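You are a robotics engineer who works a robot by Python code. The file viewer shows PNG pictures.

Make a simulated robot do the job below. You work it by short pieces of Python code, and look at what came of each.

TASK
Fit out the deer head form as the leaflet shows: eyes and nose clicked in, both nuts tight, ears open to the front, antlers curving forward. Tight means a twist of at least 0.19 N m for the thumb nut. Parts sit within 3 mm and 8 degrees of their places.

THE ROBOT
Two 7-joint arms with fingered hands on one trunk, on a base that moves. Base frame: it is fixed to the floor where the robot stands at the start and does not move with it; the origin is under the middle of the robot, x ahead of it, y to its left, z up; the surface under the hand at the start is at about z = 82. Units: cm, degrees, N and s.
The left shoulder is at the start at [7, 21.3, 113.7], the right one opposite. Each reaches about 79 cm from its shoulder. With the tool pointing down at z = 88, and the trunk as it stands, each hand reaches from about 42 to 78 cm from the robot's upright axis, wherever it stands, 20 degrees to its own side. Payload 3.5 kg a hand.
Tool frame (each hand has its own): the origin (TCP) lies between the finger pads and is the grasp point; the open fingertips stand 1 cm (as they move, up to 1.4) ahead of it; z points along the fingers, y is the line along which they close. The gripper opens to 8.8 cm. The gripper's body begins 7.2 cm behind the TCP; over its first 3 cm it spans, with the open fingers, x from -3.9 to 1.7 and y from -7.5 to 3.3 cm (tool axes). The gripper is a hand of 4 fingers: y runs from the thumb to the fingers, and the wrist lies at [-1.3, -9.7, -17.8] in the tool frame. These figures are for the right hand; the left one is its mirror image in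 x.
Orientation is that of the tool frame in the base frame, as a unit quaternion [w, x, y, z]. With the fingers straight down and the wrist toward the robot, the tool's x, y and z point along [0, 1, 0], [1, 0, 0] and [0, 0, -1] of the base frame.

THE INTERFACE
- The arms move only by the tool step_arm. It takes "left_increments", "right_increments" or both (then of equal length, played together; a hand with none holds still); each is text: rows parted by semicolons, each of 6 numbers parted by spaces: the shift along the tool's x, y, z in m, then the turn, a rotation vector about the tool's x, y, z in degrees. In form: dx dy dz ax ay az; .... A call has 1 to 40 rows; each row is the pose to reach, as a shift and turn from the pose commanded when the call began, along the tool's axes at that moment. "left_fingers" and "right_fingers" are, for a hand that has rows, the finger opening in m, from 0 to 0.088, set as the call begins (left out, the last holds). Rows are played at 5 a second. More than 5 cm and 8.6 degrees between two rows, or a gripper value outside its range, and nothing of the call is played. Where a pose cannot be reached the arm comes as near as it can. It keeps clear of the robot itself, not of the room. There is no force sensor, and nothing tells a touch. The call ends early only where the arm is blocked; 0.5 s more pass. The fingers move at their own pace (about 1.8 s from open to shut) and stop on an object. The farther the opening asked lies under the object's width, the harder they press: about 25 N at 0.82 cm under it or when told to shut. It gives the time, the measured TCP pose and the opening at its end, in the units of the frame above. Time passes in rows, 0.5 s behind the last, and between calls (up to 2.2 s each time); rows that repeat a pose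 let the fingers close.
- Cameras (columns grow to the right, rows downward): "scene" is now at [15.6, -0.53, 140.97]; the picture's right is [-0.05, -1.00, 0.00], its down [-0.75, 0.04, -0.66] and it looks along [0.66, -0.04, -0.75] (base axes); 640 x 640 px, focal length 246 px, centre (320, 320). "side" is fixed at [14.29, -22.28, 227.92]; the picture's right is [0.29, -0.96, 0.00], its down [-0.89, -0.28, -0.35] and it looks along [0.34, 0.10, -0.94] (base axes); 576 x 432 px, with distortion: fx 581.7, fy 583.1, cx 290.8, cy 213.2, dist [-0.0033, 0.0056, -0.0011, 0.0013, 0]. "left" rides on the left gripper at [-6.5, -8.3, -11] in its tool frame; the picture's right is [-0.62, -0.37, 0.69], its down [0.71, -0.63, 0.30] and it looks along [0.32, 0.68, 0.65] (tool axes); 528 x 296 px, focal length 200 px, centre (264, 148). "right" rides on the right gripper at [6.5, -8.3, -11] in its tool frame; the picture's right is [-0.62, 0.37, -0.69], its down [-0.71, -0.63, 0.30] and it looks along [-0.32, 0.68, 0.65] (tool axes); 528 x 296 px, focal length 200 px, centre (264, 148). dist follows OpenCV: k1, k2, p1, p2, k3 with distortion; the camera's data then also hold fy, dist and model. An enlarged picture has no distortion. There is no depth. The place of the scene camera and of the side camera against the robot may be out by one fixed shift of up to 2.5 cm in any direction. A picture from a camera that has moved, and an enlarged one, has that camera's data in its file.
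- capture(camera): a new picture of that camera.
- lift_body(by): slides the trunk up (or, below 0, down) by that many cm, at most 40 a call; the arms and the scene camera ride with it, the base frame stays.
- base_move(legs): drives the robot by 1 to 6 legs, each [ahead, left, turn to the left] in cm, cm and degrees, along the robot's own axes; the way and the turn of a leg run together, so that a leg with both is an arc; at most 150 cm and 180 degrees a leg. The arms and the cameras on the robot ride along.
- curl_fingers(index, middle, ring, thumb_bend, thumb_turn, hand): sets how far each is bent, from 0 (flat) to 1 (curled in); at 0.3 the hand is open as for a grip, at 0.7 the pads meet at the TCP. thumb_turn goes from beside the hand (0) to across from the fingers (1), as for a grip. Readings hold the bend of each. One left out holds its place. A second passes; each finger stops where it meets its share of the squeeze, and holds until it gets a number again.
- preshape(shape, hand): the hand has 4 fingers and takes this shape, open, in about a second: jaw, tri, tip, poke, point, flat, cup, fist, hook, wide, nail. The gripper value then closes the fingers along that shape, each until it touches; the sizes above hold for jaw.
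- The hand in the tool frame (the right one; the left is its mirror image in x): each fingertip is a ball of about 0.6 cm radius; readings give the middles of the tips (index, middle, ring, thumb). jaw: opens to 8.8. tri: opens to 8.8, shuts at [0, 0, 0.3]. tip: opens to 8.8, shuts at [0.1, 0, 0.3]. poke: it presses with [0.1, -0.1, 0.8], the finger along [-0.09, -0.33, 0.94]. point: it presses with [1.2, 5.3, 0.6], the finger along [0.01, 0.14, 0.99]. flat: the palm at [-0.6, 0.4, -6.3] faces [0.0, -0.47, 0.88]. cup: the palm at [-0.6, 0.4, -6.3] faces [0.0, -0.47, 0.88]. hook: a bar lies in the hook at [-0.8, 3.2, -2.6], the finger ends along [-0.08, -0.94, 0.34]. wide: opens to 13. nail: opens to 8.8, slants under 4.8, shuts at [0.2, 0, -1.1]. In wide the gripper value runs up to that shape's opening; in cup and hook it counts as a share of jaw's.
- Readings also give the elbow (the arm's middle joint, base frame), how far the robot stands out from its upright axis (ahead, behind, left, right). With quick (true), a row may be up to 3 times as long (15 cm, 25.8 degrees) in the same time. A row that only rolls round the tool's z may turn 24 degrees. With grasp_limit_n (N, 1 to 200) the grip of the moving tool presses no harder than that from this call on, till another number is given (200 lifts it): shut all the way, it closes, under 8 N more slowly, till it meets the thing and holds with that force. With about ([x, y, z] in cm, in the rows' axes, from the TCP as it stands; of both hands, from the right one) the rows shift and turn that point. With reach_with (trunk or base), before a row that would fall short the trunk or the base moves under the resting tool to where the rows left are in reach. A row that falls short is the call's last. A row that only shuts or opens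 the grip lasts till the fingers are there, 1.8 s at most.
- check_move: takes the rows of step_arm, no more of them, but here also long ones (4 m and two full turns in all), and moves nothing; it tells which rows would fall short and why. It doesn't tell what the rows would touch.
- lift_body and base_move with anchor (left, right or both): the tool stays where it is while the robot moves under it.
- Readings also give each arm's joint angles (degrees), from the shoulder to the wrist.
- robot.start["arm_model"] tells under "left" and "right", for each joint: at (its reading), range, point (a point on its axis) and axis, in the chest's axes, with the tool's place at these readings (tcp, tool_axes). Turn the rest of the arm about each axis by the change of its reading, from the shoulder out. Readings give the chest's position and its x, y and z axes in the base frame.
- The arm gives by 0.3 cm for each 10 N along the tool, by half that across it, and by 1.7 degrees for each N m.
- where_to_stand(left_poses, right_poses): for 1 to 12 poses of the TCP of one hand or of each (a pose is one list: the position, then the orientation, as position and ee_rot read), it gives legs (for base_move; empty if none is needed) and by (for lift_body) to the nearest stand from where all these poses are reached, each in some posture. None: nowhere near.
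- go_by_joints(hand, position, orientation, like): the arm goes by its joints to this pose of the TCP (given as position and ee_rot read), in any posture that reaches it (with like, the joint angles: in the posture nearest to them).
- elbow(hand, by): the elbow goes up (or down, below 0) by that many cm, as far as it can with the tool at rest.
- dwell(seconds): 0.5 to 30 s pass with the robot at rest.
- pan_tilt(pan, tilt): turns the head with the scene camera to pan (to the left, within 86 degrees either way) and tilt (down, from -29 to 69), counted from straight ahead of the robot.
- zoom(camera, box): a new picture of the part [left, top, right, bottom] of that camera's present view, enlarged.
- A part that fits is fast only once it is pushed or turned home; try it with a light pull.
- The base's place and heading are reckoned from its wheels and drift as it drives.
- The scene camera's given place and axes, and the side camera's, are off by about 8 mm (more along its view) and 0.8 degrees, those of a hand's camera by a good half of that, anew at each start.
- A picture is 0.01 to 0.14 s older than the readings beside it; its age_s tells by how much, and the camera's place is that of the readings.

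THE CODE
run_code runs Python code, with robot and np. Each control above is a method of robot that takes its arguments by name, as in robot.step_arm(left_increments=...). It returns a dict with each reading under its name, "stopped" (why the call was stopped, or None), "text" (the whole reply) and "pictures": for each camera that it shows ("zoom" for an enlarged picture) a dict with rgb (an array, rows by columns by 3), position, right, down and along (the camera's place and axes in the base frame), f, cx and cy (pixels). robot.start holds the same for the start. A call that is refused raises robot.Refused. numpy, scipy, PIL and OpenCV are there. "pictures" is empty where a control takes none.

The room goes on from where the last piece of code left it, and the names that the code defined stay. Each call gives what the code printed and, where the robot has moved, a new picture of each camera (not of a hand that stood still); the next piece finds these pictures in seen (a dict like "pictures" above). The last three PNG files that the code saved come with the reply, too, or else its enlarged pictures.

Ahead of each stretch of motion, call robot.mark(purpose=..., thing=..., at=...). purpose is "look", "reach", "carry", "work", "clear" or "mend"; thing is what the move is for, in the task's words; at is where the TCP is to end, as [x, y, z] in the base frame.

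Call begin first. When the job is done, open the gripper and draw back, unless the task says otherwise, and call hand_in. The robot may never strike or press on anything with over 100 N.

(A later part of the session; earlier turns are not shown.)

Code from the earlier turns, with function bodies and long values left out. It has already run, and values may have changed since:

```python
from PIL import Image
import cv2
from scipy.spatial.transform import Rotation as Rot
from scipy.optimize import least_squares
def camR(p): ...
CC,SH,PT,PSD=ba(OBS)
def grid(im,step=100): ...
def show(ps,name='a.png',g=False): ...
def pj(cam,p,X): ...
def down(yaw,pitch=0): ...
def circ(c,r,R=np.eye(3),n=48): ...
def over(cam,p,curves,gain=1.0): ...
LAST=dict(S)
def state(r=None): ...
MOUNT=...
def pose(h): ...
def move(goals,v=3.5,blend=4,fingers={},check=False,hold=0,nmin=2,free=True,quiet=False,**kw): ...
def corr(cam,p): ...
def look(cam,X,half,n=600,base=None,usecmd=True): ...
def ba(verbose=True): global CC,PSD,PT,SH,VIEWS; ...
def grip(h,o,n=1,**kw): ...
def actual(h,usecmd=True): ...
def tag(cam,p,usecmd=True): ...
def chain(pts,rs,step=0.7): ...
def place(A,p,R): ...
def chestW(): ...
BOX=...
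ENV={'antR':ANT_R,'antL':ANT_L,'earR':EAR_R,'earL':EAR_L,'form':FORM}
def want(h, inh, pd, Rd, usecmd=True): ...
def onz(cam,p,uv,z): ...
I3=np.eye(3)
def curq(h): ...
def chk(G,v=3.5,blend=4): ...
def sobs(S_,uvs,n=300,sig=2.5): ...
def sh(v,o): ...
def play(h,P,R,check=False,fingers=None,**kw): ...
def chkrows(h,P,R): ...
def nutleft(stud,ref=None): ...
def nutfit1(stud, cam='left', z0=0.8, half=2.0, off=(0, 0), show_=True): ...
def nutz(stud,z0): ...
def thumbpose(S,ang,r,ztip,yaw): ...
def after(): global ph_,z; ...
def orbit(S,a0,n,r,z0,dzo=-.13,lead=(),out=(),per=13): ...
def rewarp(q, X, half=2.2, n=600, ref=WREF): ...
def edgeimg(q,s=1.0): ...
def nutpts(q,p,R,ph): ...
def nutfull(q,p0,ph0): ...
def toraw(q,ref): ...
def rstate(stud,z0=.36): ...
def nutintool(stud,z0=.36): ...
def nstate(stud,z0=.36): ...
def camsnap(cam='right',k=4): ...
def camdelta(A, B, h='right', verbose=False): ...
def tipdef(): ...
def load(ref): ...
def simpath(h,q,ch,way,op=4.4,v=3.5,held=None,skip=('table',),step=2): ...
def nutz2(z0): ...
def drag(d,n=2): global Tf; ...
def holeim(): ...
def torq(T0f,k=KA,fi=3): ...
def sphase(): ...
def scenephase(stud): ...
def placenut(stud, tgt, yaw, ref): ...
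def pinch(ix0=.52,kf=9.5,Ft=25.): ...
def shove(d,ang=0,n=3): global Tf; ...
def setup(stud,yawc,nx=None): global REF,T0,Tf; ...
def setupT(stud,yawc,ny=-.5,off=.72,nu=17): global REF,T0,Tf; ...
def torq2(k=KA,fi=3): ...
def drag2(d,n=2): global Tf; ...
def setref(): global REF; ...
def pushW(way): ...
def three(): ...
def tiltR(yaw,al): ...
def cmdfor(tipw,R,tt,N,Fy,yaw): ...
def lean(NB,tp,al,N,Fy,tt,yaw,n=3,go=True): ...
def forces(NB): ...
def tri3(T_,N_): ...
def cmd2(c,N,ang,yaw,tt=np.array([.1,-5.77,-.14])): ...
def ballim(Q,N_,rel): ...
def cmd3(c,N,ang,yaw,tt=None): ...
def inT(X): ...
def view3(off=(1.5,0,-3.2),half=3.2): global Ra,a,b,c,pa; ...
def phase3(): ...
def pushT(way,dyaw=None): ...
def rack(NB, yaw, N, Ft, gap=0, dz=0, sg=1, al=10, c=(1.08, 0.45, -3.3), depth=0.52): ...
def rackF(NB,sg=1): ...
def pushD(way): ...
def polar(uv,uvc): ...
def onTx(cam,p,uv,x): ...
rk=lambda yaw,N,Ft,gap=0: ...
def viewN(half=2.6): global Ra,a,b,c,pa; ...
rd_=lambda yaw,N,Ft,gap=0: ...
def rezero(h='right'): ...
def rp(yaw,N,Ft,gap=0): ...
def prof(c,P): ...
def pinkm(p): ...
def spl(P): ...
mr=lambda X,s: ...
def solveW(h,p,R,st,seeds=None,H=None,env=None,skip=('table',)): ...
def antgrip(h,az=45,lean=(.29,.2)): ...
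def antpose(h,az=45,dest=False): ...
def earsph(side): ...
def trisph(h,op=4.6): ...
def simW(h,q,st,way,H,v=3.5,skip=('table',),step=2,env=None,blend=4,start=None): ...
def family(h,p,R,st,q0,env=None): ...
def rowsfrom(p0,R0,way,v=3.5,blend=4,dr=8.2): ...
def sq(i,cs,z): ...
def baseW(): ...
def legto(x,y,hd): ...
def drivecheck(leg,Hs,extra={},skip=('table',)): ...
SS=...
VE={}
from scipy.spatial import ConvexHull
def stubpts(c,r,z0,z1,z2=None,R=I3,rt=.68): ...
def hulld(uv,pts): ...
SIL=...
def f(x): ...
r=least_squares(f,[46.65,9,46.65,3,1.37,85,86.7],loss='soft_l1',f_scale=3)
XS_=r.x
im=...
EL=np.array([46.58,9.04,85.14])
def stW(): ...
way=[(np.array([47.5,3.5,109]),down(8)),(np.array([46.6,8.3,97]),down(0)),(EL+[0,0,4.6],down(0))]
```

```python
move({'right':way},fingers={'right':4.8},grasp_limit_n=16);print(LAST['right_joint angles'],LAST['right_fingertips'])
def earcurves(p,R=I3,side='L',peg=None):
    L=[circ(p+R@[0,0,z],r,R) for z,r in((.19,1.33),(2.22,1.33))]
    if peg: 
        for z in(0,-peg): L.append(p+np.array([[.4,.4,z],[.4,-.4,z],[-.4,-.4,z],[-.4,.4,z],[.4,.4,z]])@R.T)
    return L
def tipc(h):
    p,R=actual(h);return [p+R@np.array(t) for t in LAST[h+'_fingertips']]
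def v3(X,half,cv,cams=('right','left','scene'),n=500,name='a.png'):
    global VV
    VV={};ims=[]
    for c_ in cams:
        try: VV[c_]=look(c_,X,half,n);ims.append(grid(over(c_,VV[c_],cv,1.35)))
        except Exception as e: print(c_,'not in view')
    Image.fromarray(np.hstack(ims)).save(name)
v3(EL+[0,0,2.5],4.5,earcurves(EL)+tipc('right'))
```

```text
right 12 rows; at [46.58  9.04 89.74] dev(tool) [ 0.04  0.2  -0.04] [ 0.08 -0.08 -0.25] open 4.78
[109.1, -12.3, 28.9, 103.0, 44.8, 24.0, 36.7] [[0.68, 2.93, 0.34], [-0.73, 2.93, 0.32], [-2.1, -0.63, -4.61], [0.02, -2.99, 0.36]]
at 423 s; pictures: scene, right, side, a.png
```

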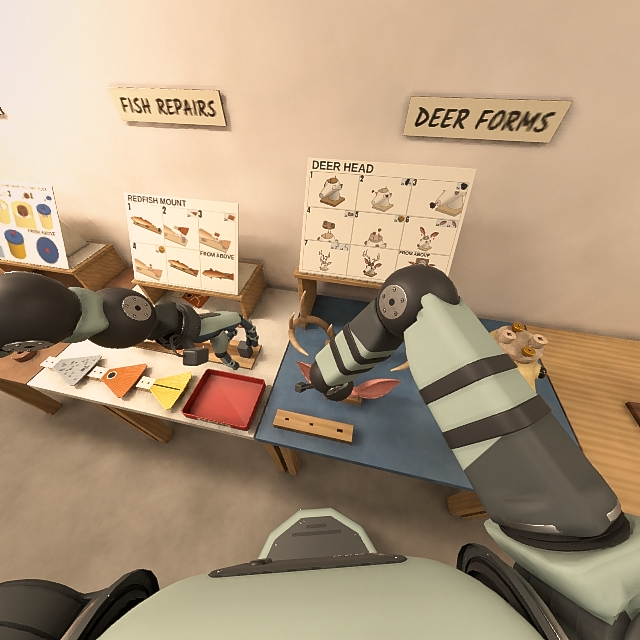

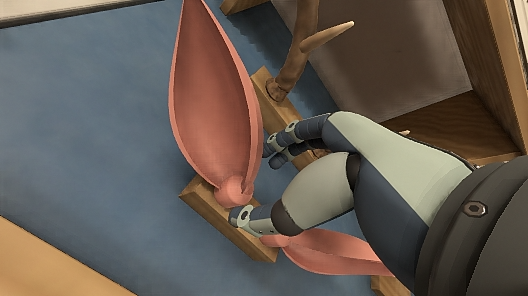

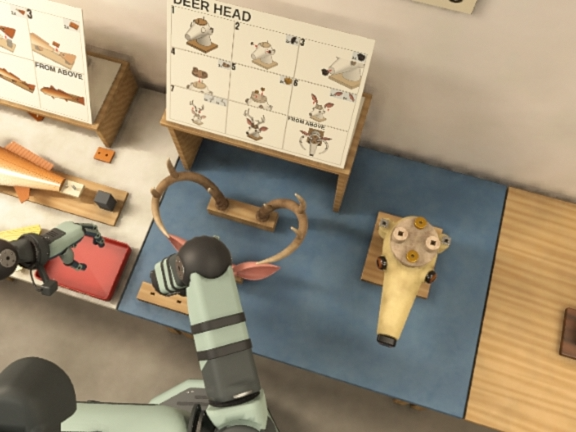

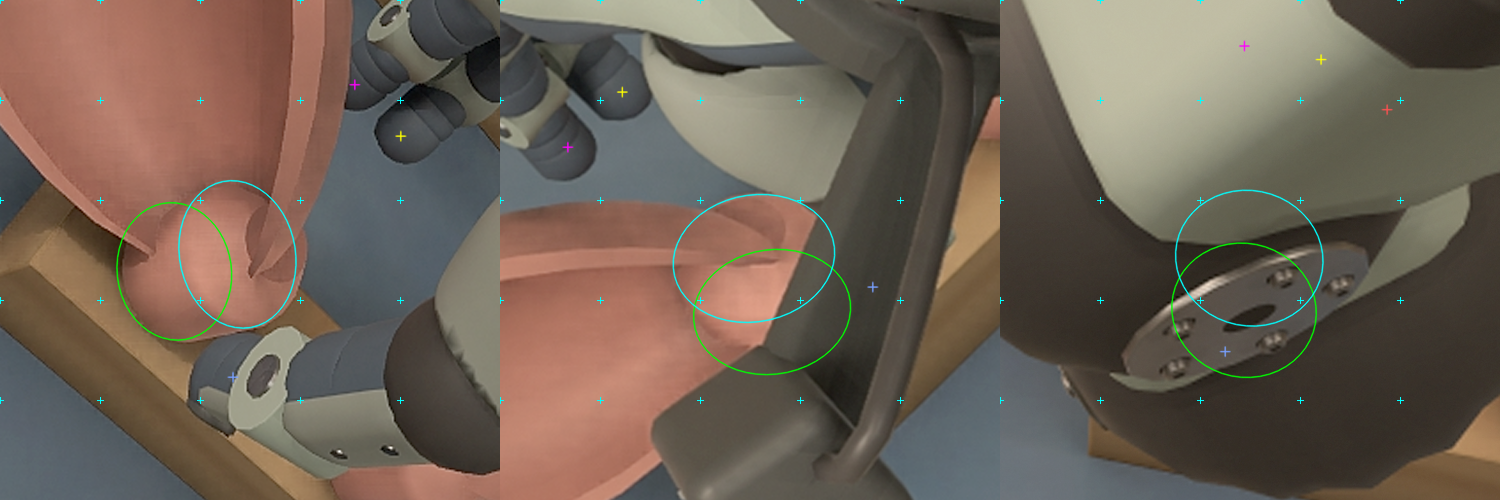

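```python
move({'right':[(EL+[0,-.03,1.45],down(0))]},v=1.2,nmin=3);print(LAST['right_fingertips'])
v3(EL+[0,0,1.5],3.5,earcurves(EL)+tipc('right'),('right','left'),n=650)
```

```text
right 4 rows; at [46.58  9.01 86.59] dev(tool) [-0.09  0.06 -0.14] [-0.08 -0.24  0.08] open 4.78
[[0.68, 2.93, 0.34], [-0.73, 2.93, 0.32], [-2.1, -0.63, -4.61], [0.02, -2.99, 0.36]]
at 424 s; pictures: scene, right, side, a.png
```

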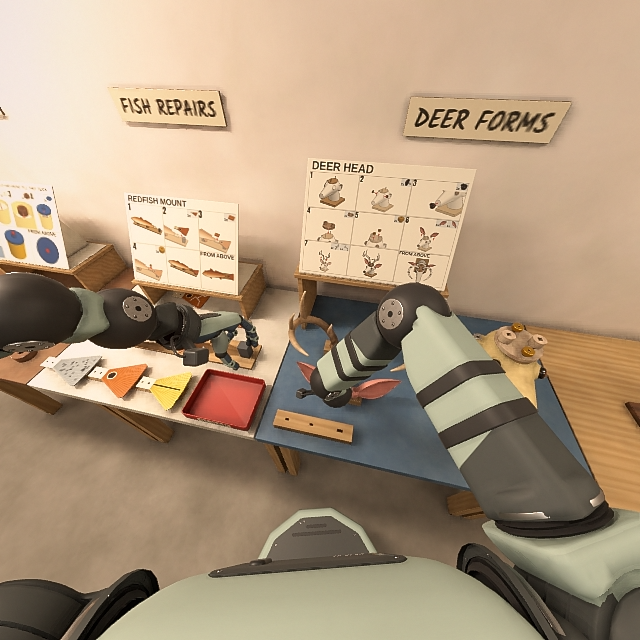

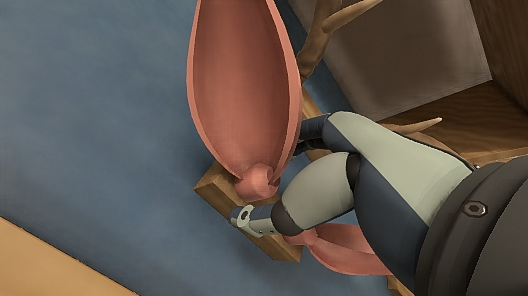

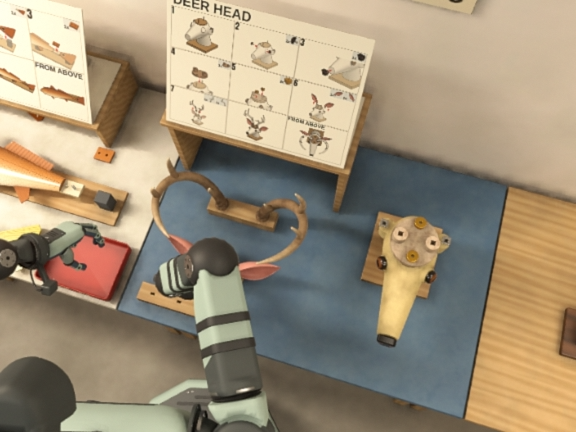

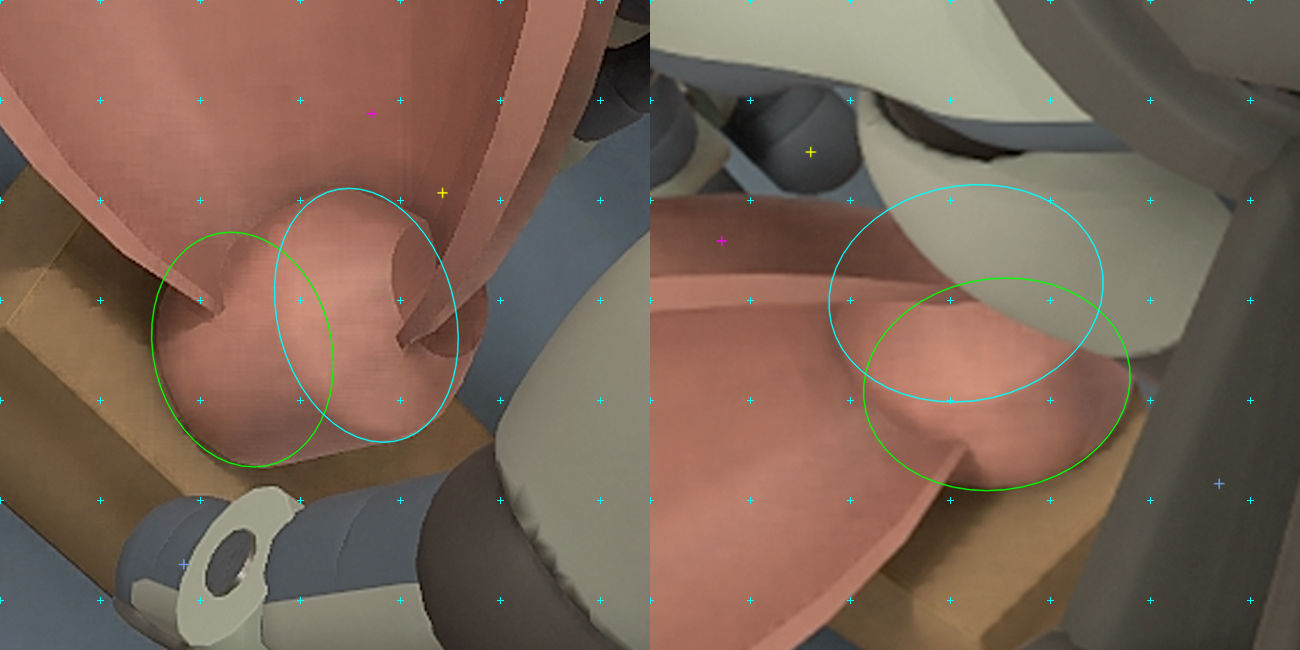

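```python
def zbox(cam,box): return tag(cam,robot.zoom(camera=cam,box=box)['pictures']['zoom'])
BOXES=[[170,0,330,90],[200,140,320,208]]
def refpics(h,boxes): return [zbox(h,b_) for b_ in boxes]
E0=refpics('right',BOXES);E0L=look('left',PT['earLtip'],1.5,300);E0p=actual('right')
grip('right',0,5)
E1=refpics('right',BOXES);E1L=look('left',PT['earLtip'],1.5,300)
def ana(p,q):
    g=lambda x:cv2.cvtColor(x['rgb'] if isinstance(x,dict) else x,cv2.COLOR_RGB2GRAY);A,B=g(p),g(q);return np.dstack([A,B,B])
Image.fromarray(np.vstack([np.hstack([E1[0]['rgb'],ana(E0[0],E1[0])]),np.hstack([E1[1]['rgb'],ana(E0[1],E1[1])])])).save('a.png');show([E0L,E1L],'b.png')
```

```text
right open 1.86 tips [[0.66, 1.52, 0.28], [-0.68, 1.39, 0.28], [-2.05, -0.46, -5.5], [0.0, -1.74, 0.17]] dev [-0.08  0.04 -0.13] [ 0.02 -0.11  0.06] None
at 427 s; pictures: scene, right, side, a.png, b.png
```

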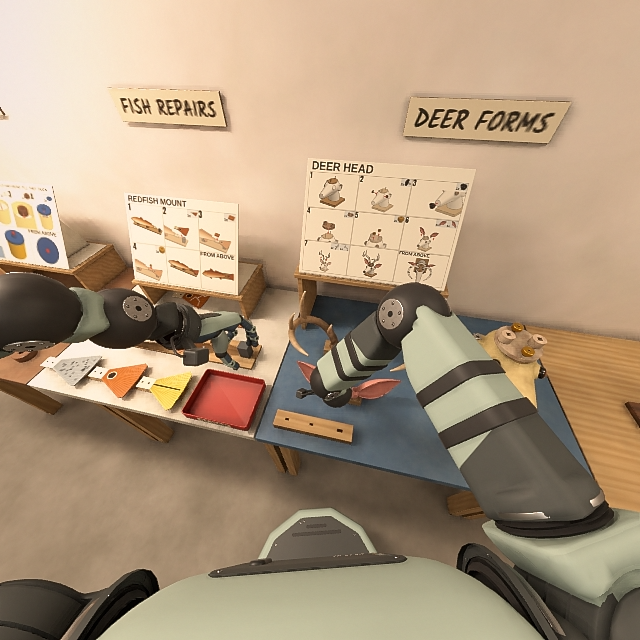

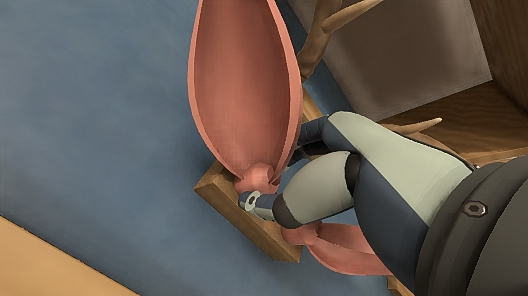

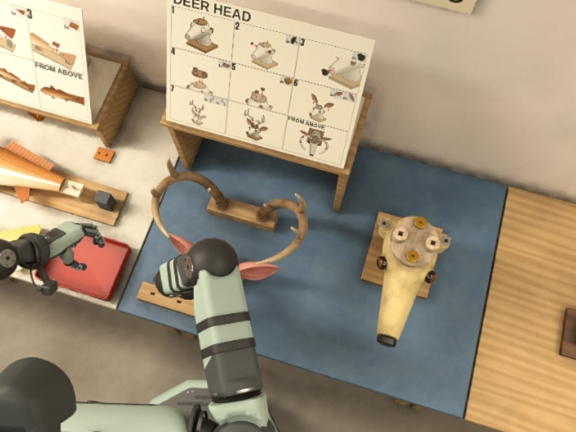

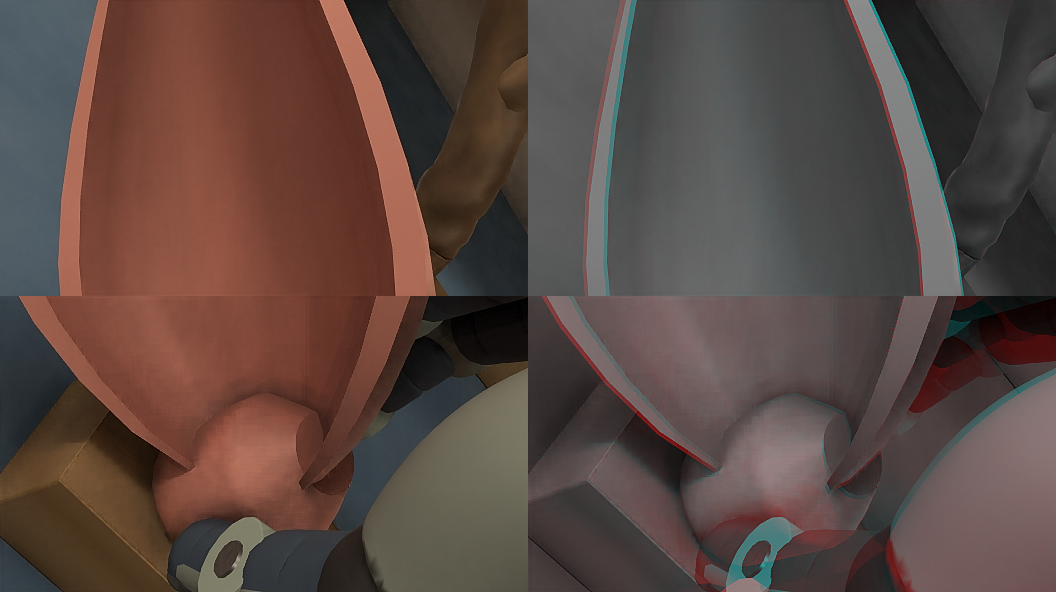

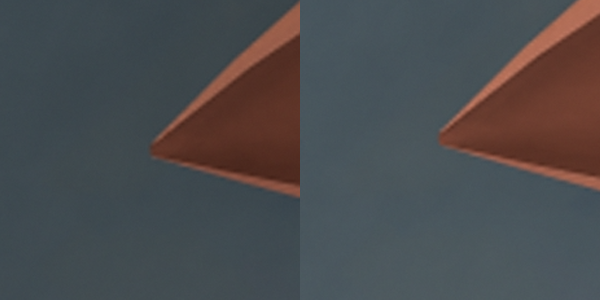

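```python
robot.mark(purpose='carry',thing='left ear',at=[64.7,-29.25,100.9])
p0,R0=pose('right');P=np.array([p0+[0,0,z] for z in(.5,1.3,2.3,3.4,4.4)]);play('right',P,np.array([R0]*5));print(LAST['right_fingertips'])
E2=refpics('right',BOXES)
Image.fromarray(np.vstack([np.hstack([E2[0]['rgb'],ana(E0[0],E2[0])]),np.hstack([E2[1]['rgb'],ana(E0[1],E2[1])])])).save('b.png')
ph=EL+[0,0,4.4];v3(ph+[0,0,-1.5],3.5,earcurves(ph,peg=2)+[EL],('right','left','scene'),n=500)
```

```text
right 5 rows 1.5 s; at [46.59  8.99 91.02] yaw 0 dev [-0.04  0.07 -0.06] [ 0.02 -0.11  0.06] open 1.88 q [110.  -9.  33. 104.  49.  24.  35.]
[[0.66, 1.52, 0.28], [-0.68, 1.39, 0.28], [-2.05, -0.46, -5.5], [0.13, -1.66, 0.29]]
at 428 s; pictures: scene, right, side, b.png, a.png
```

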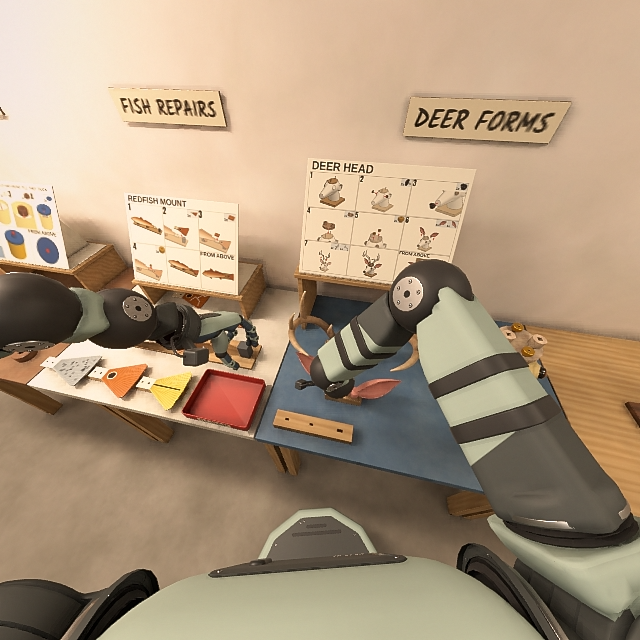

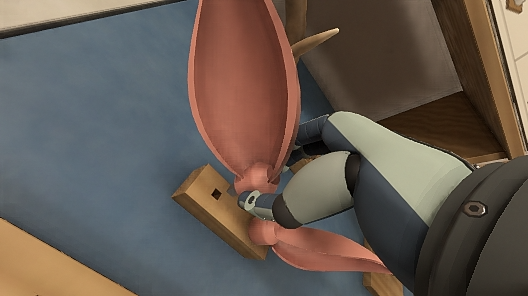

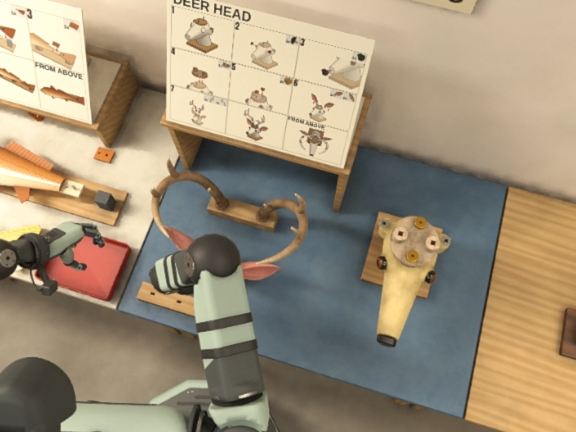

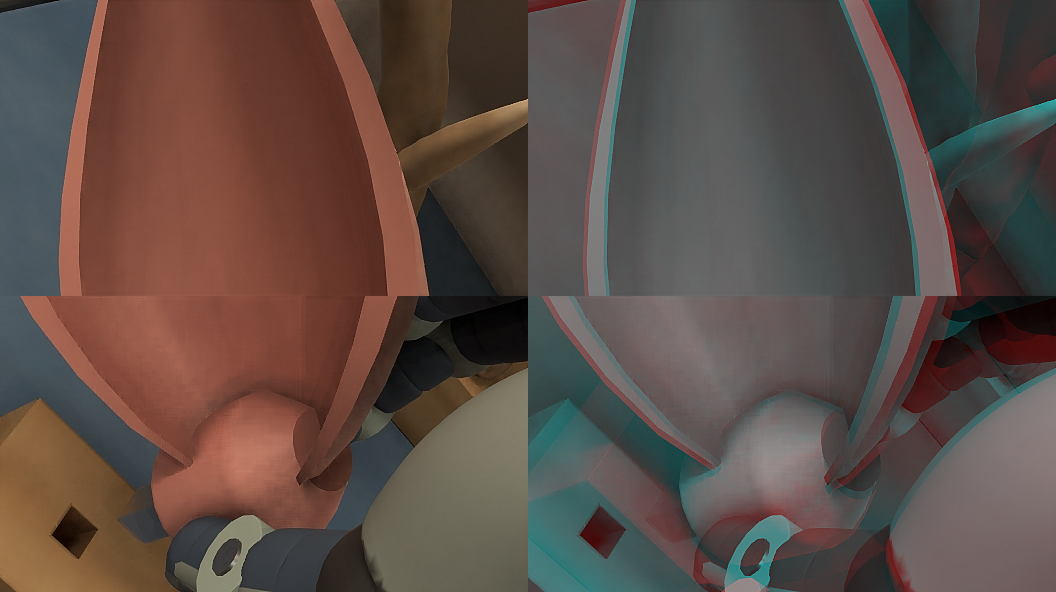

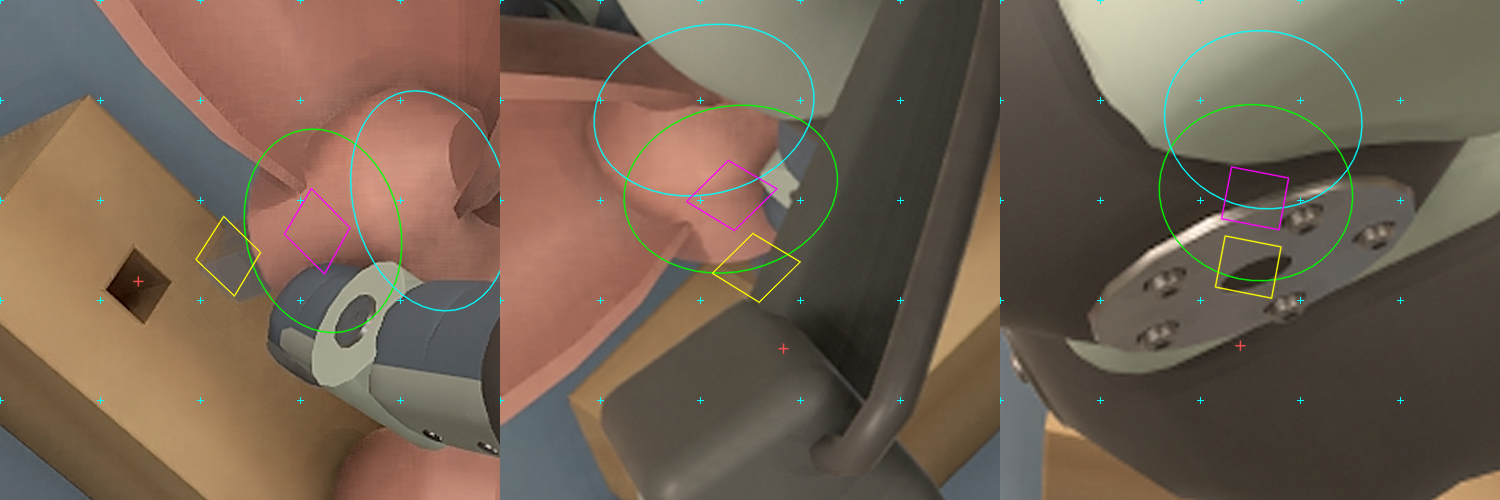

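```python
tipn=PT['earLtip']+[0,0,4.4]
A1=look('right',ph+[0,0,-1.2],1.5,480);A2=look('left',ph+[0,0,-1.2],1.5,480);A3=look('right',EL,1.0,480)
B1=look('left',tipn,1.5,480);B2=look('scene',tipn,1.5,480);B3=look('side',tipn,1.5,480)
Image.fromarray(np.vstack([np.hstack([grid(over(p['cam'],p,[],2.0)) for p in(A1,A2,A3)]),np.hstack([grid(over(p['cam'],p,[tipn],1.3)) for p in(B1,B2,B3)])])).save('a.png')
```

```text
at 428 s; pictures: a.png
```

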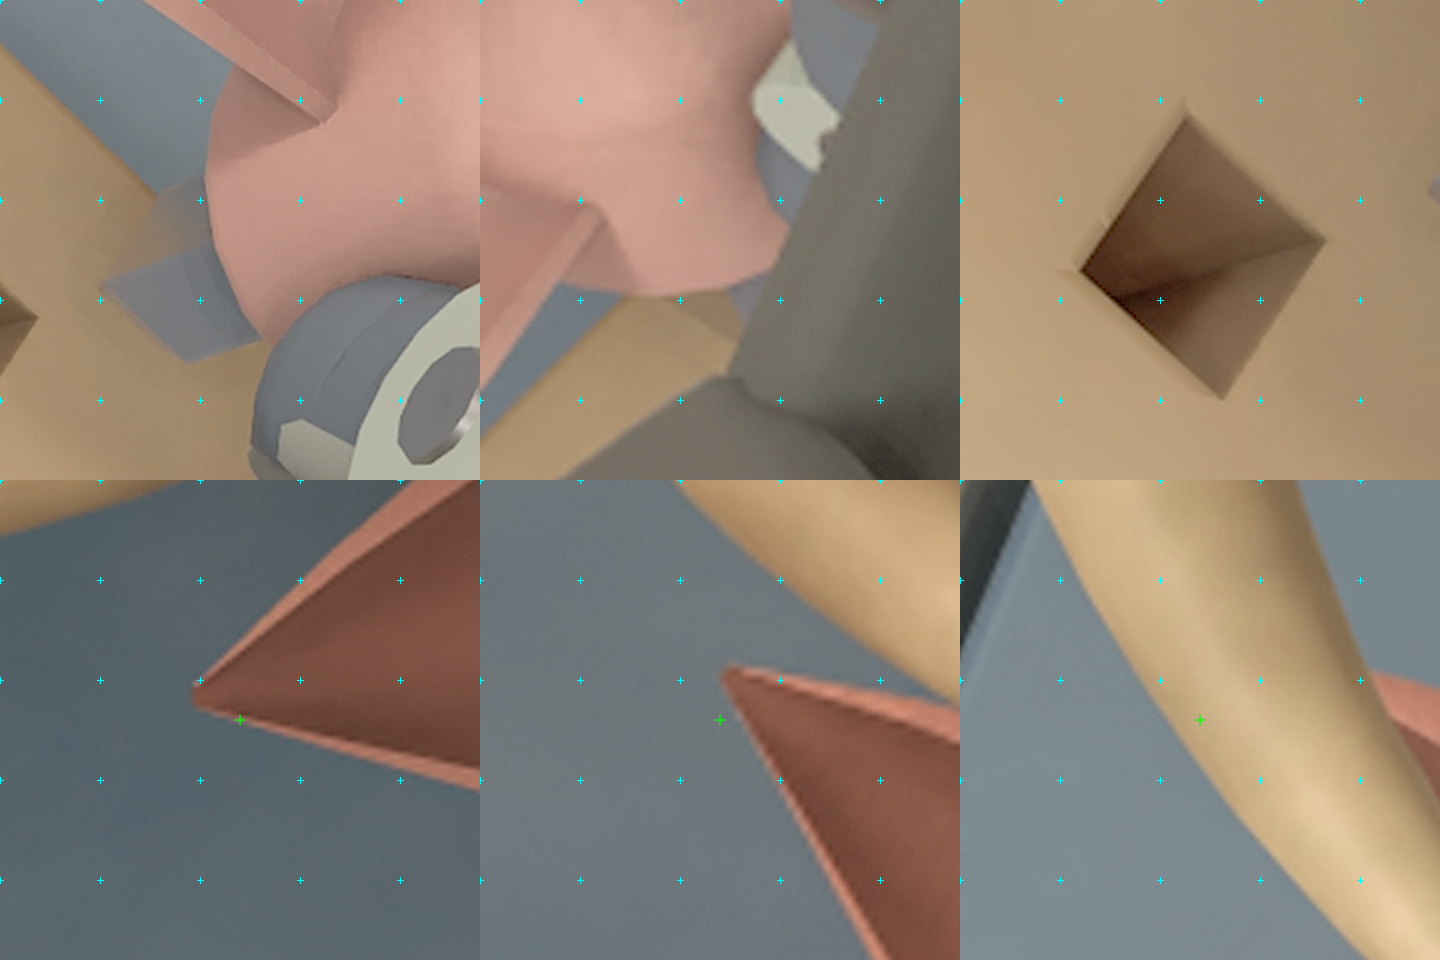

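```python
def big(p,box,k=4): 
    im=over(p['cam'],p,[],1.6)[box[1]:box[3],box[0]:box[2]];return grid(cv2.resize(im,None,fx=k,fy=k,interpolation=cv2.INTER_CUBIC))
bx=[140,80,370,250]
Image.fromarray(np.vstack([big(E0[1],bx),big(E2[1],bx)])).save('a.png')
def rimx(p,rows):
    m=pinkm(p);out=[]
    for r_ in rows:
        xs=np.where(m[r_]>0)[0];out.append((xs.min(),xs.max()))
    return out
for p in(E0[0],E1[0],E2[0]): print(rimx(p,[5,100,200,290]))
```

```text
[(np.int64(92), np.int64(341)), (np.int64(73), np.int64(383)), (np.int64(58), np.int64(414)), (np.int64(57), np.int64(432))]
[(np.int64(98), np.int64(345)), (np.int64(78), np.int64(386)), (np.int64(62), np.int64(417)), (np.int64(61), np.int64(434))]
[(np.int64(98), np.int64(336)), (np.int64(78), np.int64(377)), (np.int64(63), np.int64(410)), (np.int64(61), np.int64(428))]
at 428 s; pictures: a.png
```

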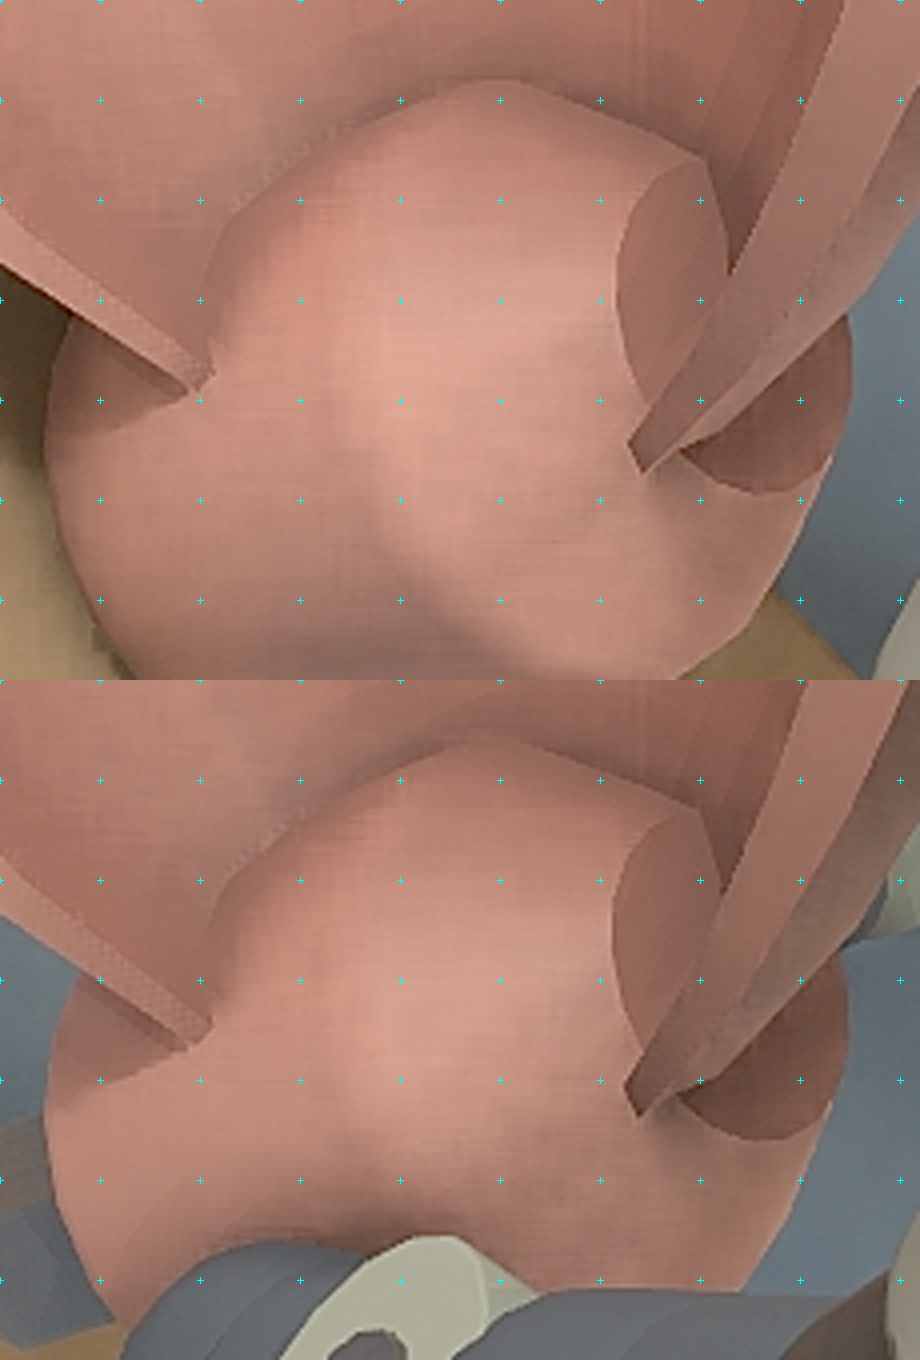

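```python
def ray(p,uv):
    q=corr(p['cam'],p);d=camR(q)@np.array([(uv[0]-q['cx'])/q['f'],(uv[1]-q['cy'])/q['f'],1]);return q['position'],d/np.linalg.norm(d)
def oncyl(p,uv,c,r):
    o,d=ray(p,uv);a_=d[:2]@d[:2];b_=2*d[:2]@(o-c)[:2];c_=(o-c)[:2]@(o-c)[:2]-r*r;return o+d*(-b_-np.sqrt(b_*b_-4*a_*c_))/2/a_
def onpl(p,uv,x0,n):
    o,d=ray(p,uv);return o+d*((x0-o)@n)/(d@n)
cv_=lambda u:(bx[0]+u[0]/4,bx[1]+u[1]/4)
f0=[(195,393),(215,372),(645,474),(628,445),(706,160)];f2=[(190,370),(213,346),(639,438),(623,408),(699,128)]
M=[oncyl(E0[1],cv_(f0[0]),EL,1.36),oncyl(E0[1],cv_(f0[1]),EL,1.36),onz('right',E0[1],cv_(f0[2]),88.1),onz('right',E0[1],cv_(f0[3]),88.05),onz('right',E0[1],cv_(f0[4]),88.25)]
print(np.array(M)-EL)
TIP=PT['earLtip'];nrm=np.cross(M[0]-TIP,M[2]-TIP);nrm/=np.linalg.norm(nrm)
def rimcurve(p,side):
    m=pinkm(p);rows=np.arange(2,296,6);return np.array([(np.where(m[r_]>0)[0][side]+(.5 if side else -.5),r_) for r_ in rows],float)
RC0=[rimcurve(E0[0],s) for s in(0,-1)];RIM3=[np.array([onpl(E0[0],uv,TIP,nrm) for uv in c_])-EL for c_ in RC0]
print(RIM3[0][::12],RIM3[1][::12],nrm)
EARM=dict(pts=np.array(M)-EL,rim=RIM3,tip=TIP-EL)
def curved(uv,curve):
    return uv[:,0]-np.interp(uv[:,1],curve[:,1],curve[:,0])
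RC2=[rimcurve(E2[0],s) for s in(0,-1)]
def earres(x,split=False):
    R=Rot.from_rotvec(np.radians(x[3:6])).as_matrix();T=lambda X:np.atleast_2d(X)@R.T+ph+x[:3];w,L=x[6]/2,x[7]
    r1=(pj('right',E2[1],T(EARM['pts']))-np.array([cv_(u) for u in f2])).ravel()/.7
    r2=np.concatenate([curved(pj('right',E2[0],T(c_[3:-3:4])),cc) for c_,cc in zip(EARM['rim'],RC2)])/1.5
    r3=np.r_[pj('left',B1,T(EARM['tip']))[0]-(193,217),pj('scene',B2,T(EARM['tip']))[0]-(249,192)]/12
    r4=(pj('right',A1,T([[-w,w,-L],[-w,-w,-L],[w,w,-L]]))-np.array([(101,286),(190,363),(155,200)])).ravel()/3
    if split: return r1,r2,r3,r4
    return np.r_[r1,r2,r3,r4,x[:3]/.3]
r=least_squares(earres,[0,0,0,0,0,0,.8,1.8]);print(r.x,np.sqrt(np.diag(np.linalg.inv(r.jac.T@r.jac))));[print(np.round(x,1)) for x in earres(r.x,True)];XE=r.x
hole=np.array([onz('right',A3,u,EL[2]) for u in[(227,113),(366,240),(262,400),(120,270)]]);print(hole.mean(0),np.linalg.norm(np.roll(hole,1,0)-hole,axis=1))
```

```text
[[-0.81  1.09  1.37]
 [-0.76  1.13  1.5 ]
 [-0.65 -0.05  2.96]
 [-0.57  0.05  2.91]
 [ 0.63  0.44  3.11]]
[[ 1.49 10.61  6.14]
 [ 1.25 10.16  5.26]
 [ 0.99  9.64  4.31]
 [ 0.7   8.99  3.33]
 [ 0.39  8.16  2.37]] [[1.75 8.15 9.11]
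 [1.59 7.2  9.01]
 [1.42 6.25 8.82]
 [1.23 5.26 8.59]
 [1.02 4.27 8.21]] [-0.97  0.14  0.2 ]
[-0.09  0.03  0.03 -1.57  2.64 -2.    0.75  1.85] [0.02 0.01 0.03 0.18 0.31 0.27 0.02 0.04]
[-0.1  0.  -1.1  0.5  1.2 -0.6  0.7  0.1  0.   0.9]
[ 0.5  0.3  0.1  0.5 -0.2 -0.5 -0.  -0.3 -0.1 -0.3 -0.4 -0.4 -0.8 -0.2 -0.3 -0.  -0.4  0.9  0.3  0.6  0.4 -0.6]
[-1.3  0.9  0.1 -1. ]
[ 0.4 -0.5 -2.4  0.1  1.6 -0.9]
[46.55  8.98 85.14] [0.83 0.84 0.84 0.84]
at 428 s; pictures: none, as the robot has not moved
```

```python
pa,Ra=actual('right');Re=Rot.from_rotvec(np.radians(XE[3:6])).as_matrix()
INH=np.r_[Ra.T@(ph+XE[:3]-pa),np.degrees(Rot.from_matrix(Ra.T@Re).as_rotvec())];PEGL=XE[7];print(INH)
def heldsph(h,A,p_ref): # spheres given in the world with the part at p_ref, upright -> tool frame
    Ri=Rot.from_rotvec(np.radians(INH[3:])).as_matrix();return np.c_[INH[:3]+(A[:,:3]-p_ref)@Ri.T,A[:,3]]
HE=heldsph('right',np.vstack([ENV['earL'],chain([EL+[0,0,-1.6],EL],.5)]),EL);HRE=np.vstack([trisph('right',2.2),HE])
SK=PT['earL'].copy();ph_,Rh_=want('right',INH,SK+[0,0,PEGL+2.5],I3);print(ph_)
wayR=[(np.array([48,5.5,98.]),down(0)),(np.array([49,3,107.]),down(0)),(np.array([49,-5,113.5]),down(0)),(np.array([54,-20,114.5]),Rh_),(ph_+[-1.5,1,6],Rh_),(ph_,Rh_)]
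q=simW('right',curq('right'),stW(),wayR,HRE,skip=('table','earL'),step=2,blend=5)
def aimcam(h,C,X,uv,Rnear):
    mp,mR=MOUNT[h];d=mR@np.array([(uv[0]-264)/200,(uv[1]-148)/200,1]);d/=np.linalg.norm(d);w=np.array(X,float)-C;w/=np.linalg.norm(w);a_=Rnear@d
    ax=np.cross(a_,w);R=Rot.from_rotvec(ax/np.linalg.norm(ax)*np.arctan2(np.linalg.norm(ax),a_@w)).as_matrix()@Rnear;return np.array(C)-R@mp,R
def los(C,X,A):
    d=np.array(X)-C;L=np.linalg.norm(d);d/=L;t=np.clip((A[:,:3]-C)@d,0,L-2.5);return (np.linalg.norm(C+t[:,None]*d-A[:,:3],axis=1)-A[:,3]).min()
pl,Rl=pose('left');print(pl+Rl@MOUNT['left'][0])
for C in([27,14,112],[26,20,114],[30,8,110]):
    C=np.array(C,float);p_,R_=aimcam('left',C,SK,(440,110),Rl);print(C,p_,np.degrees(Rot.from_matrix(R_@Rl.T).magnitude()),R_[:,2],{k:round(los(C,SK+[0,0,.4],v),1) for k,v in ENV.items() if k.startswith('ant')})
    simW('left',curq('left'),stW(),[(p_,R_)],trisph('left',4),step=20)
```

```text
[   0.11   -0.14    1.47 -124.45 -128.66   -4.54]
[ 64.72 -29.35 105.28]
  1 [47.  9. 92.] [111.  -7.  34. 106.  50.  25.  34.] err 0.0 mg 16 elb [ 36.  -3. 136.] hand antL 1.1 arm antL 11.2
  3 [48.  6. 98.] [120.   2.  36. 114.  50.  22.  30.] err 0.0 mg 25 elb [ 36.  -7. 140.] hand antL 2.2 arm antR 13.8
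  5 [ 49.   4. 104.] [130.   9.  39. 119.  51.  16.  25.] err 0.0 mg 25 elb [ 34. -12. 145.] hand antL 5.4 arm antR 18.0
  7 [ 49.   0. 109.] [140.  19.  38. 124.  52.  11.  18.] err 0.0 mg 20 elb [ 32. -17. 148.] hand antR 5.7 arm antR 21.9
  9 [ 49.  -5. 113.] [149.  31.  35. 128.  54.   8.   8.] err 0.0 mg 16 elb [ 29. -24. 149.] hand antR 5.7 arm antR 23.4
  11 [ 51. -12. 114.] [154.  46.  29. 126.  54.   9.  -9.] err 0.0 mg 16 elb [ 27. -32. 146.] hand antR 3.6 arm antR 23.1
  13 [ 53. -18. 114.] [160.  60.  25. 121.  57.   9. -28.] err 0.0 mg 10 elb [ 25. -37. 141.] hand antR 5.9 arm antR 24.1
  15 [ 58. -23. 113.] [156.  67.  26. 108.  54.   7. -44.] err 0.0 mg 14 elb [ 25. -39. 138.] hand antR 7.8 arm leaflet 22.3
  17 [ 62. -28. 111.] [145.  66.  28.  92.  46.   2. -54.] err 0.0 mg 25 elb [ 27. -38. 137.] hand plate 4.5 arm leaflet 19.7
  19 [ 64. -29. 106.] [134.  65.  29.  85.  37.   1. -57.] err 0.0 mg 36 elb [ 29. -38. 135.] hand plate 2.1 arm plate 15.0
  20 [ 65. -29. 105.] [131.  65.  30.  84.  35.   1. -57.] err 0.0 mg 39 elb [ 29. -37. 134.] hand plate 1.7 arm plate 13.8
[ 25.71  23.26 129.31]
[ 27.  14. 112.] [ 40.67  12.79 105.37] 42.315138341353794 [ 0.45 -0.65 -0.61] {'antR': np.float64(3.2), 'antL': np.float64(17.0)}
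  1 [ 35.  25. 117.] [144.  53.  52. 135.  39.  -2. -25.] err 0.0 mg 9 elb [  6.  50. 142.] hand antL 17.2 arm antL 35.7
  8 [ 41.  13. 105.] [ 77.  42.  56. 128. -42.  37. -85.] err 0.0 mg 16 elb [ 16.  49. 120.] hand antL 4.3 arm antL 20.5
[ 26.  20. 114.] [ 39.39  18.13 106.98] 40.982605283816135 [ 0.4  -0.67 -0.62] {'antR': np.float64(2.4), 'antL': np.float64(15.3)}
  1 [ 35.  25. 117.] [144.  54.  51. 135.  39.  -2. -26.] err 0.0 mg 9 elb [  5.  51. 142.] hand antL 17.3 arm antL 35.8
  7 [ 39.  18. 107.] [ 87.  55.  51. 131. -31.  27. -74.] err 0.0 mg 13 elb [ 11.  53. 125.] hand antL 5.9 arm antL 24.2
[ 30.   8. 110.] [ 43.83   7.21 103.65] 43.38285114140003 [ 0.48 -0.63 -0.61] {'antR': np.float64(3.4), 'antL': np.float64(18.2)}
  1 [ 35.  25. 117.] [144.  52.  52. 135.  39.  -2. -25.] err 0.0 mg 9 elb [  6.  50. 142.] hand antL 17.1 arm antL 35.6
  9 [ 44.   7. 104.] [ 74.  26.  56. 118. -48.  45. -85.] err 0.0 mg 26 elb [ 21.  43. 118.] hand antL 4.3 arm antL 16.0
at 428 s; pictures: none, as the robot has not moved
```

```python
wayR=[(np.array([46.8,5.2,93.3]),down(0)),(np.array([48,2.5,99.]),down(0)),(np.array([49,2.5,107.]),down(0)),(np.array([49,-5,114.]),down(0)),(np.array([54,-20,115]),Rh_),(ph_+[-1.5,1,6],Rh_),(ph_,Rh_)]
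q=simW('right',curq('right'),stW(),wayR,HRE,skip=('table','earL'),step=1,blend=3,v=3.2)
C=np.array([23,17,116.]);p_,R_=aimcam('left',C,SK,(420,55),Rl);print(p_,np.degrees(Rot.from_matrix(R_@Rl.T).magnitude()),{k:round(los(C,SK+[0,0,.4],v),1) for k,v in ENV.items() if k.startswith('ant')},los(C,SK+[0,0,.4],place(HRE[:-6],ph_-[0,0,2],Rh_)))
simW('left',curq('left'),stW(),[(p_,R_)],trisph('left',4),step=20)
```

```text
1 [47.  8. 92.] [110.  -6.  34. 106.  49.  26.  34.] err 0.0 mg 17 elb [ 36.  -3. 135.] hand antL 1.7 arm antL 11.3
  2 [47.  6. 93.] [112.  -2.  34. 111.  49.  27.  33.] err 0.0 mg 21 elb [ 37.  -5. 136.] hand antL 1.7 arm antR 11.6
  3 [47.  4. 95.] [117.   2.  34. 115.  49.  27.  30.] err 0.0 mg 25 elb [ 37.  -8. 138.] hand antL 2.6 arm antR 11.8
  4 [48.  3. 98.] [122.   6.  34. 118.  49.  25.  28.] err 0.0 mg 26 elb [ 36. -10. 141.] hand antR 3.7 arm antR 13.0
  5 [ 48.   3. 101.] [127.   9.  36. 120.  49.  21.  26.] err 0.0 mg 24 elb [ 35. -12. 143.] hand antR 4.7 arm antR 15.2
  6 [ 49.   2. 104.] [132.  11.  37. 121.  50.  17.  24.] err 0.0 mg 23 elb [ 34. -13. 145.] hand antR 5.9 arm antR 17.9
  7 [ 49.   2. 107.] [136.  14.  39. 121.  51.  13.  21.] err 0.0 mg 23 elb [ 33. -15. 147.] hand antR 6.3 arm antR 20.4
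  8 [ 49.  -0. 109.] [141.  19.  38. 124.  52.  11.  18.] err 0.0 mg 20 elb [ 32. -18. 148.] hand antR 5.6 arm antR 21.9
  9 [ 49.  -2. 112.] [145.  24.  37. 126.  53.   9.  14.] err 0.0 mg 18 elb [ 30. -21. 149.] hand antR 6.2 arm antR 22.9
  10 [ 49.  -5. 114.] [150.  30.  36. 127.  54.   6.   9.] err 0.0 mg 17 elb [ 29. -24. 149.] hand antR 6.4 arm antR 24.0
  11 [ 50.  -8. 114.] [152.  36.  33. 127.  54.   7.   2.] err 0.0 mg 17 elb [ 28. -27. 148.] hand antR 4.9 arm antR 23.8
  12 [ 51. -11. 114.] [154.  43.  31. 127.  55.   8.  -6.] err 0.0 mg 16 elb [ 27. -31. 146.] hand antR 3.8 arm antR 23.5
  13 [ 52. -14. 115.] [157.  50.  28. 125.  56.   9. -15.] err 0.0 mg 13 elb [ 26. -34. 145.] hand antR 4.6 arm antR 23.7
  14 [ 53. -17. 115.] [159.  57.  26. 122.  57.   8. -24.] err 0.0 mg 11 elb [ 25. -36. 142.] hand antR 6.0 arm antR 24.2
  15 [ 54. -20. 115.] [161.  64.  25. 118.  58.   8. -33.] err 0.0 mg 9 elb [ 24. -38. 140.] hand antR 6.9 arm leaflet 24.9
  16 [ 56. -22. 114.] [159.  66.  26. 112.  57.   8. -40.] err 0.0 mg 11 elb [ 24. -39. 138.] hand antR 7.5 arm leaflet 23.3
  17 [ 58. -24. 113.] [154.  67.  27. 105.  54.   7. -46.] err 0.0 mg 16 elb [ 25. -39. 137.] hand antR 8.0 arm leaflet 21.7
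  18 [ 61. -26. 112.] [149.  67.  29.  98.  50.   4. -51.] err 0.0 mg 21 elb [ 26. -39. 137.] hand plate 6.1 arm leaflet 20.5
  19 [ 63. -28. 111.] [144.  66.  30.  90.  46.   1. -55.] err 0.0 mg 26 elb [ 27. -38. 136.] hand plate 4.3 arm leaflet 19.6
  20 [ 64. -29. 109.] [138.  66.  30.  87.  41.   1. -57.] err 0.0 mg 32 elb [ 28. -38. 136.] hand plate 3.2 arm plate 17.2
  21 [ 64. -29. 106.] [133.  66.  31.  85.  37.   1. -57.] err 0.0 mg 37 elb [ 29. -38. 135.] hand plate 2.1 arm plate 14.9
  22 [ 65. -29. 105.] [131.  66.  31.  84.  35.   1. -58.] err 0.0 mg 39 elb [ 29. -37. 134.] hand plate 1.7 arm plate 13.8
[ 35.31  16.76 107.02] 27.618039108184334 {'antR': np.float64(3.8), 'antL': np.float64(18.6)} 2.1464407676209474
  1 [ 34.  25. 116.] [144.  53.  52. 136.  39.  -1. -25.] err 0.0 mg 8 elb [  5.  50. 142.] hand antL 17.2 arm antL 35.8
  6 [ 35.  17. 107.] [ 97.  55.  53. 143.  -9.  43. -64.] err 0.0 mg 1 elb [ 11.  53. 128.] hand antL 8.4 arm antL 27.2
at 428 s; pictures: none, as the robot has not moved
```

```python
import inspect
print(wayR); print(INH); print(SK,ph_,Rh_)
state()
```

```text
[(array([46.8,  5.2, 93.3]), array([[ 0.,  1.,  0.],
       [ 1.,  0.,  0.],
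       [ 0.,  0., -1.]])), (array([48. ,  2.5, 99. ]), array([[ 0.,  1.,  0.],
       [ 1.,  0.,  0.],
       [ 0.,  0., -1.]])), (array([ 49. ,   2.5, 107. ]), array([[ 0.,  1.,  0.],
       [ 1.,  0.,  0.],
       [ 0.,  0., -1.]])), (array([ 49.,  -5., 114.]), array([[ 0.,  1.,  0.],
       [ 1.,  0.,  0.],
       [ 0.,  0., -1.]])), (array([ 54, -20, 115]), array([[-0.04,  1.  ,  0.05],
       [ 1.  ,  0.03,  0.03],
       [ 0.03,  0.05, -1.  ]])), (array([ 63.22, -28.35, 111.28]), array([[-0.04,  1.  ,  0.05],
       [ 1.  ,  0.03,  0.03],
       [ 0.03,  0.05, -1.  ]])), (array([ 64.72, -29.35, 105.28]), array([[-0.04,  1.  ,  0.05],
       [ 1.  ,  0.03,  0.03],
       [ 0.03,  0.05, -1.  ]]))]
[   0.11   -0.14    1.47 -124.45 -128.66   -4.54]
[ 64.69 -29.24  99.48] [ 64.72 -29.35 105.28] [[-0.04  1.    0.05]
 [ 1.    0.03  0.03]
 [ 0.03  0.05 -1.  ]]
left [ 34.48  25.2  117.01] z [-0.044, -0.255, -0.966] y [0.985, -0.173, 0.001] open 4.05 q [147.5, 51.9, 50.2, 133.9, 40.2, -5.5, -25.5] elb [4.85, 50.11, 142.98]
right [46.59  8.99 91.02] z [0.0, -0.001, -1.0] y [1.0, -0.0, 0.0] open 1.88 q [109.7, -9.0, 32.8, 104.4, 48.6, 24.4, 35.2] elb [35.52, -2.31, 134.91]
t 428.4 stopped None base [-2.68, 3.53, 15.3] chest [-2.06, 3.6, 127.22]
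at 428 s; pictures: none, as the robot has not moved
```

```python
from PIL import Image
a=robot.capture(camera='scene')['pictures']['scene'];b=robot.capture(camera='right')['pictures']['right'];c=robot.capture(camera='side')['pictures']['side']
im=Image.new('RGB',(1220,740));im.paste(Image.fromarray(a['rgb']),(0,0));im.paste(Image.fromarray(c['rgb']),(640,0));im.paste(Image.fromarray(b['rgb']),(640,436));im.save('a.png')
```

```text
at 428 s; pictures: a.png
```

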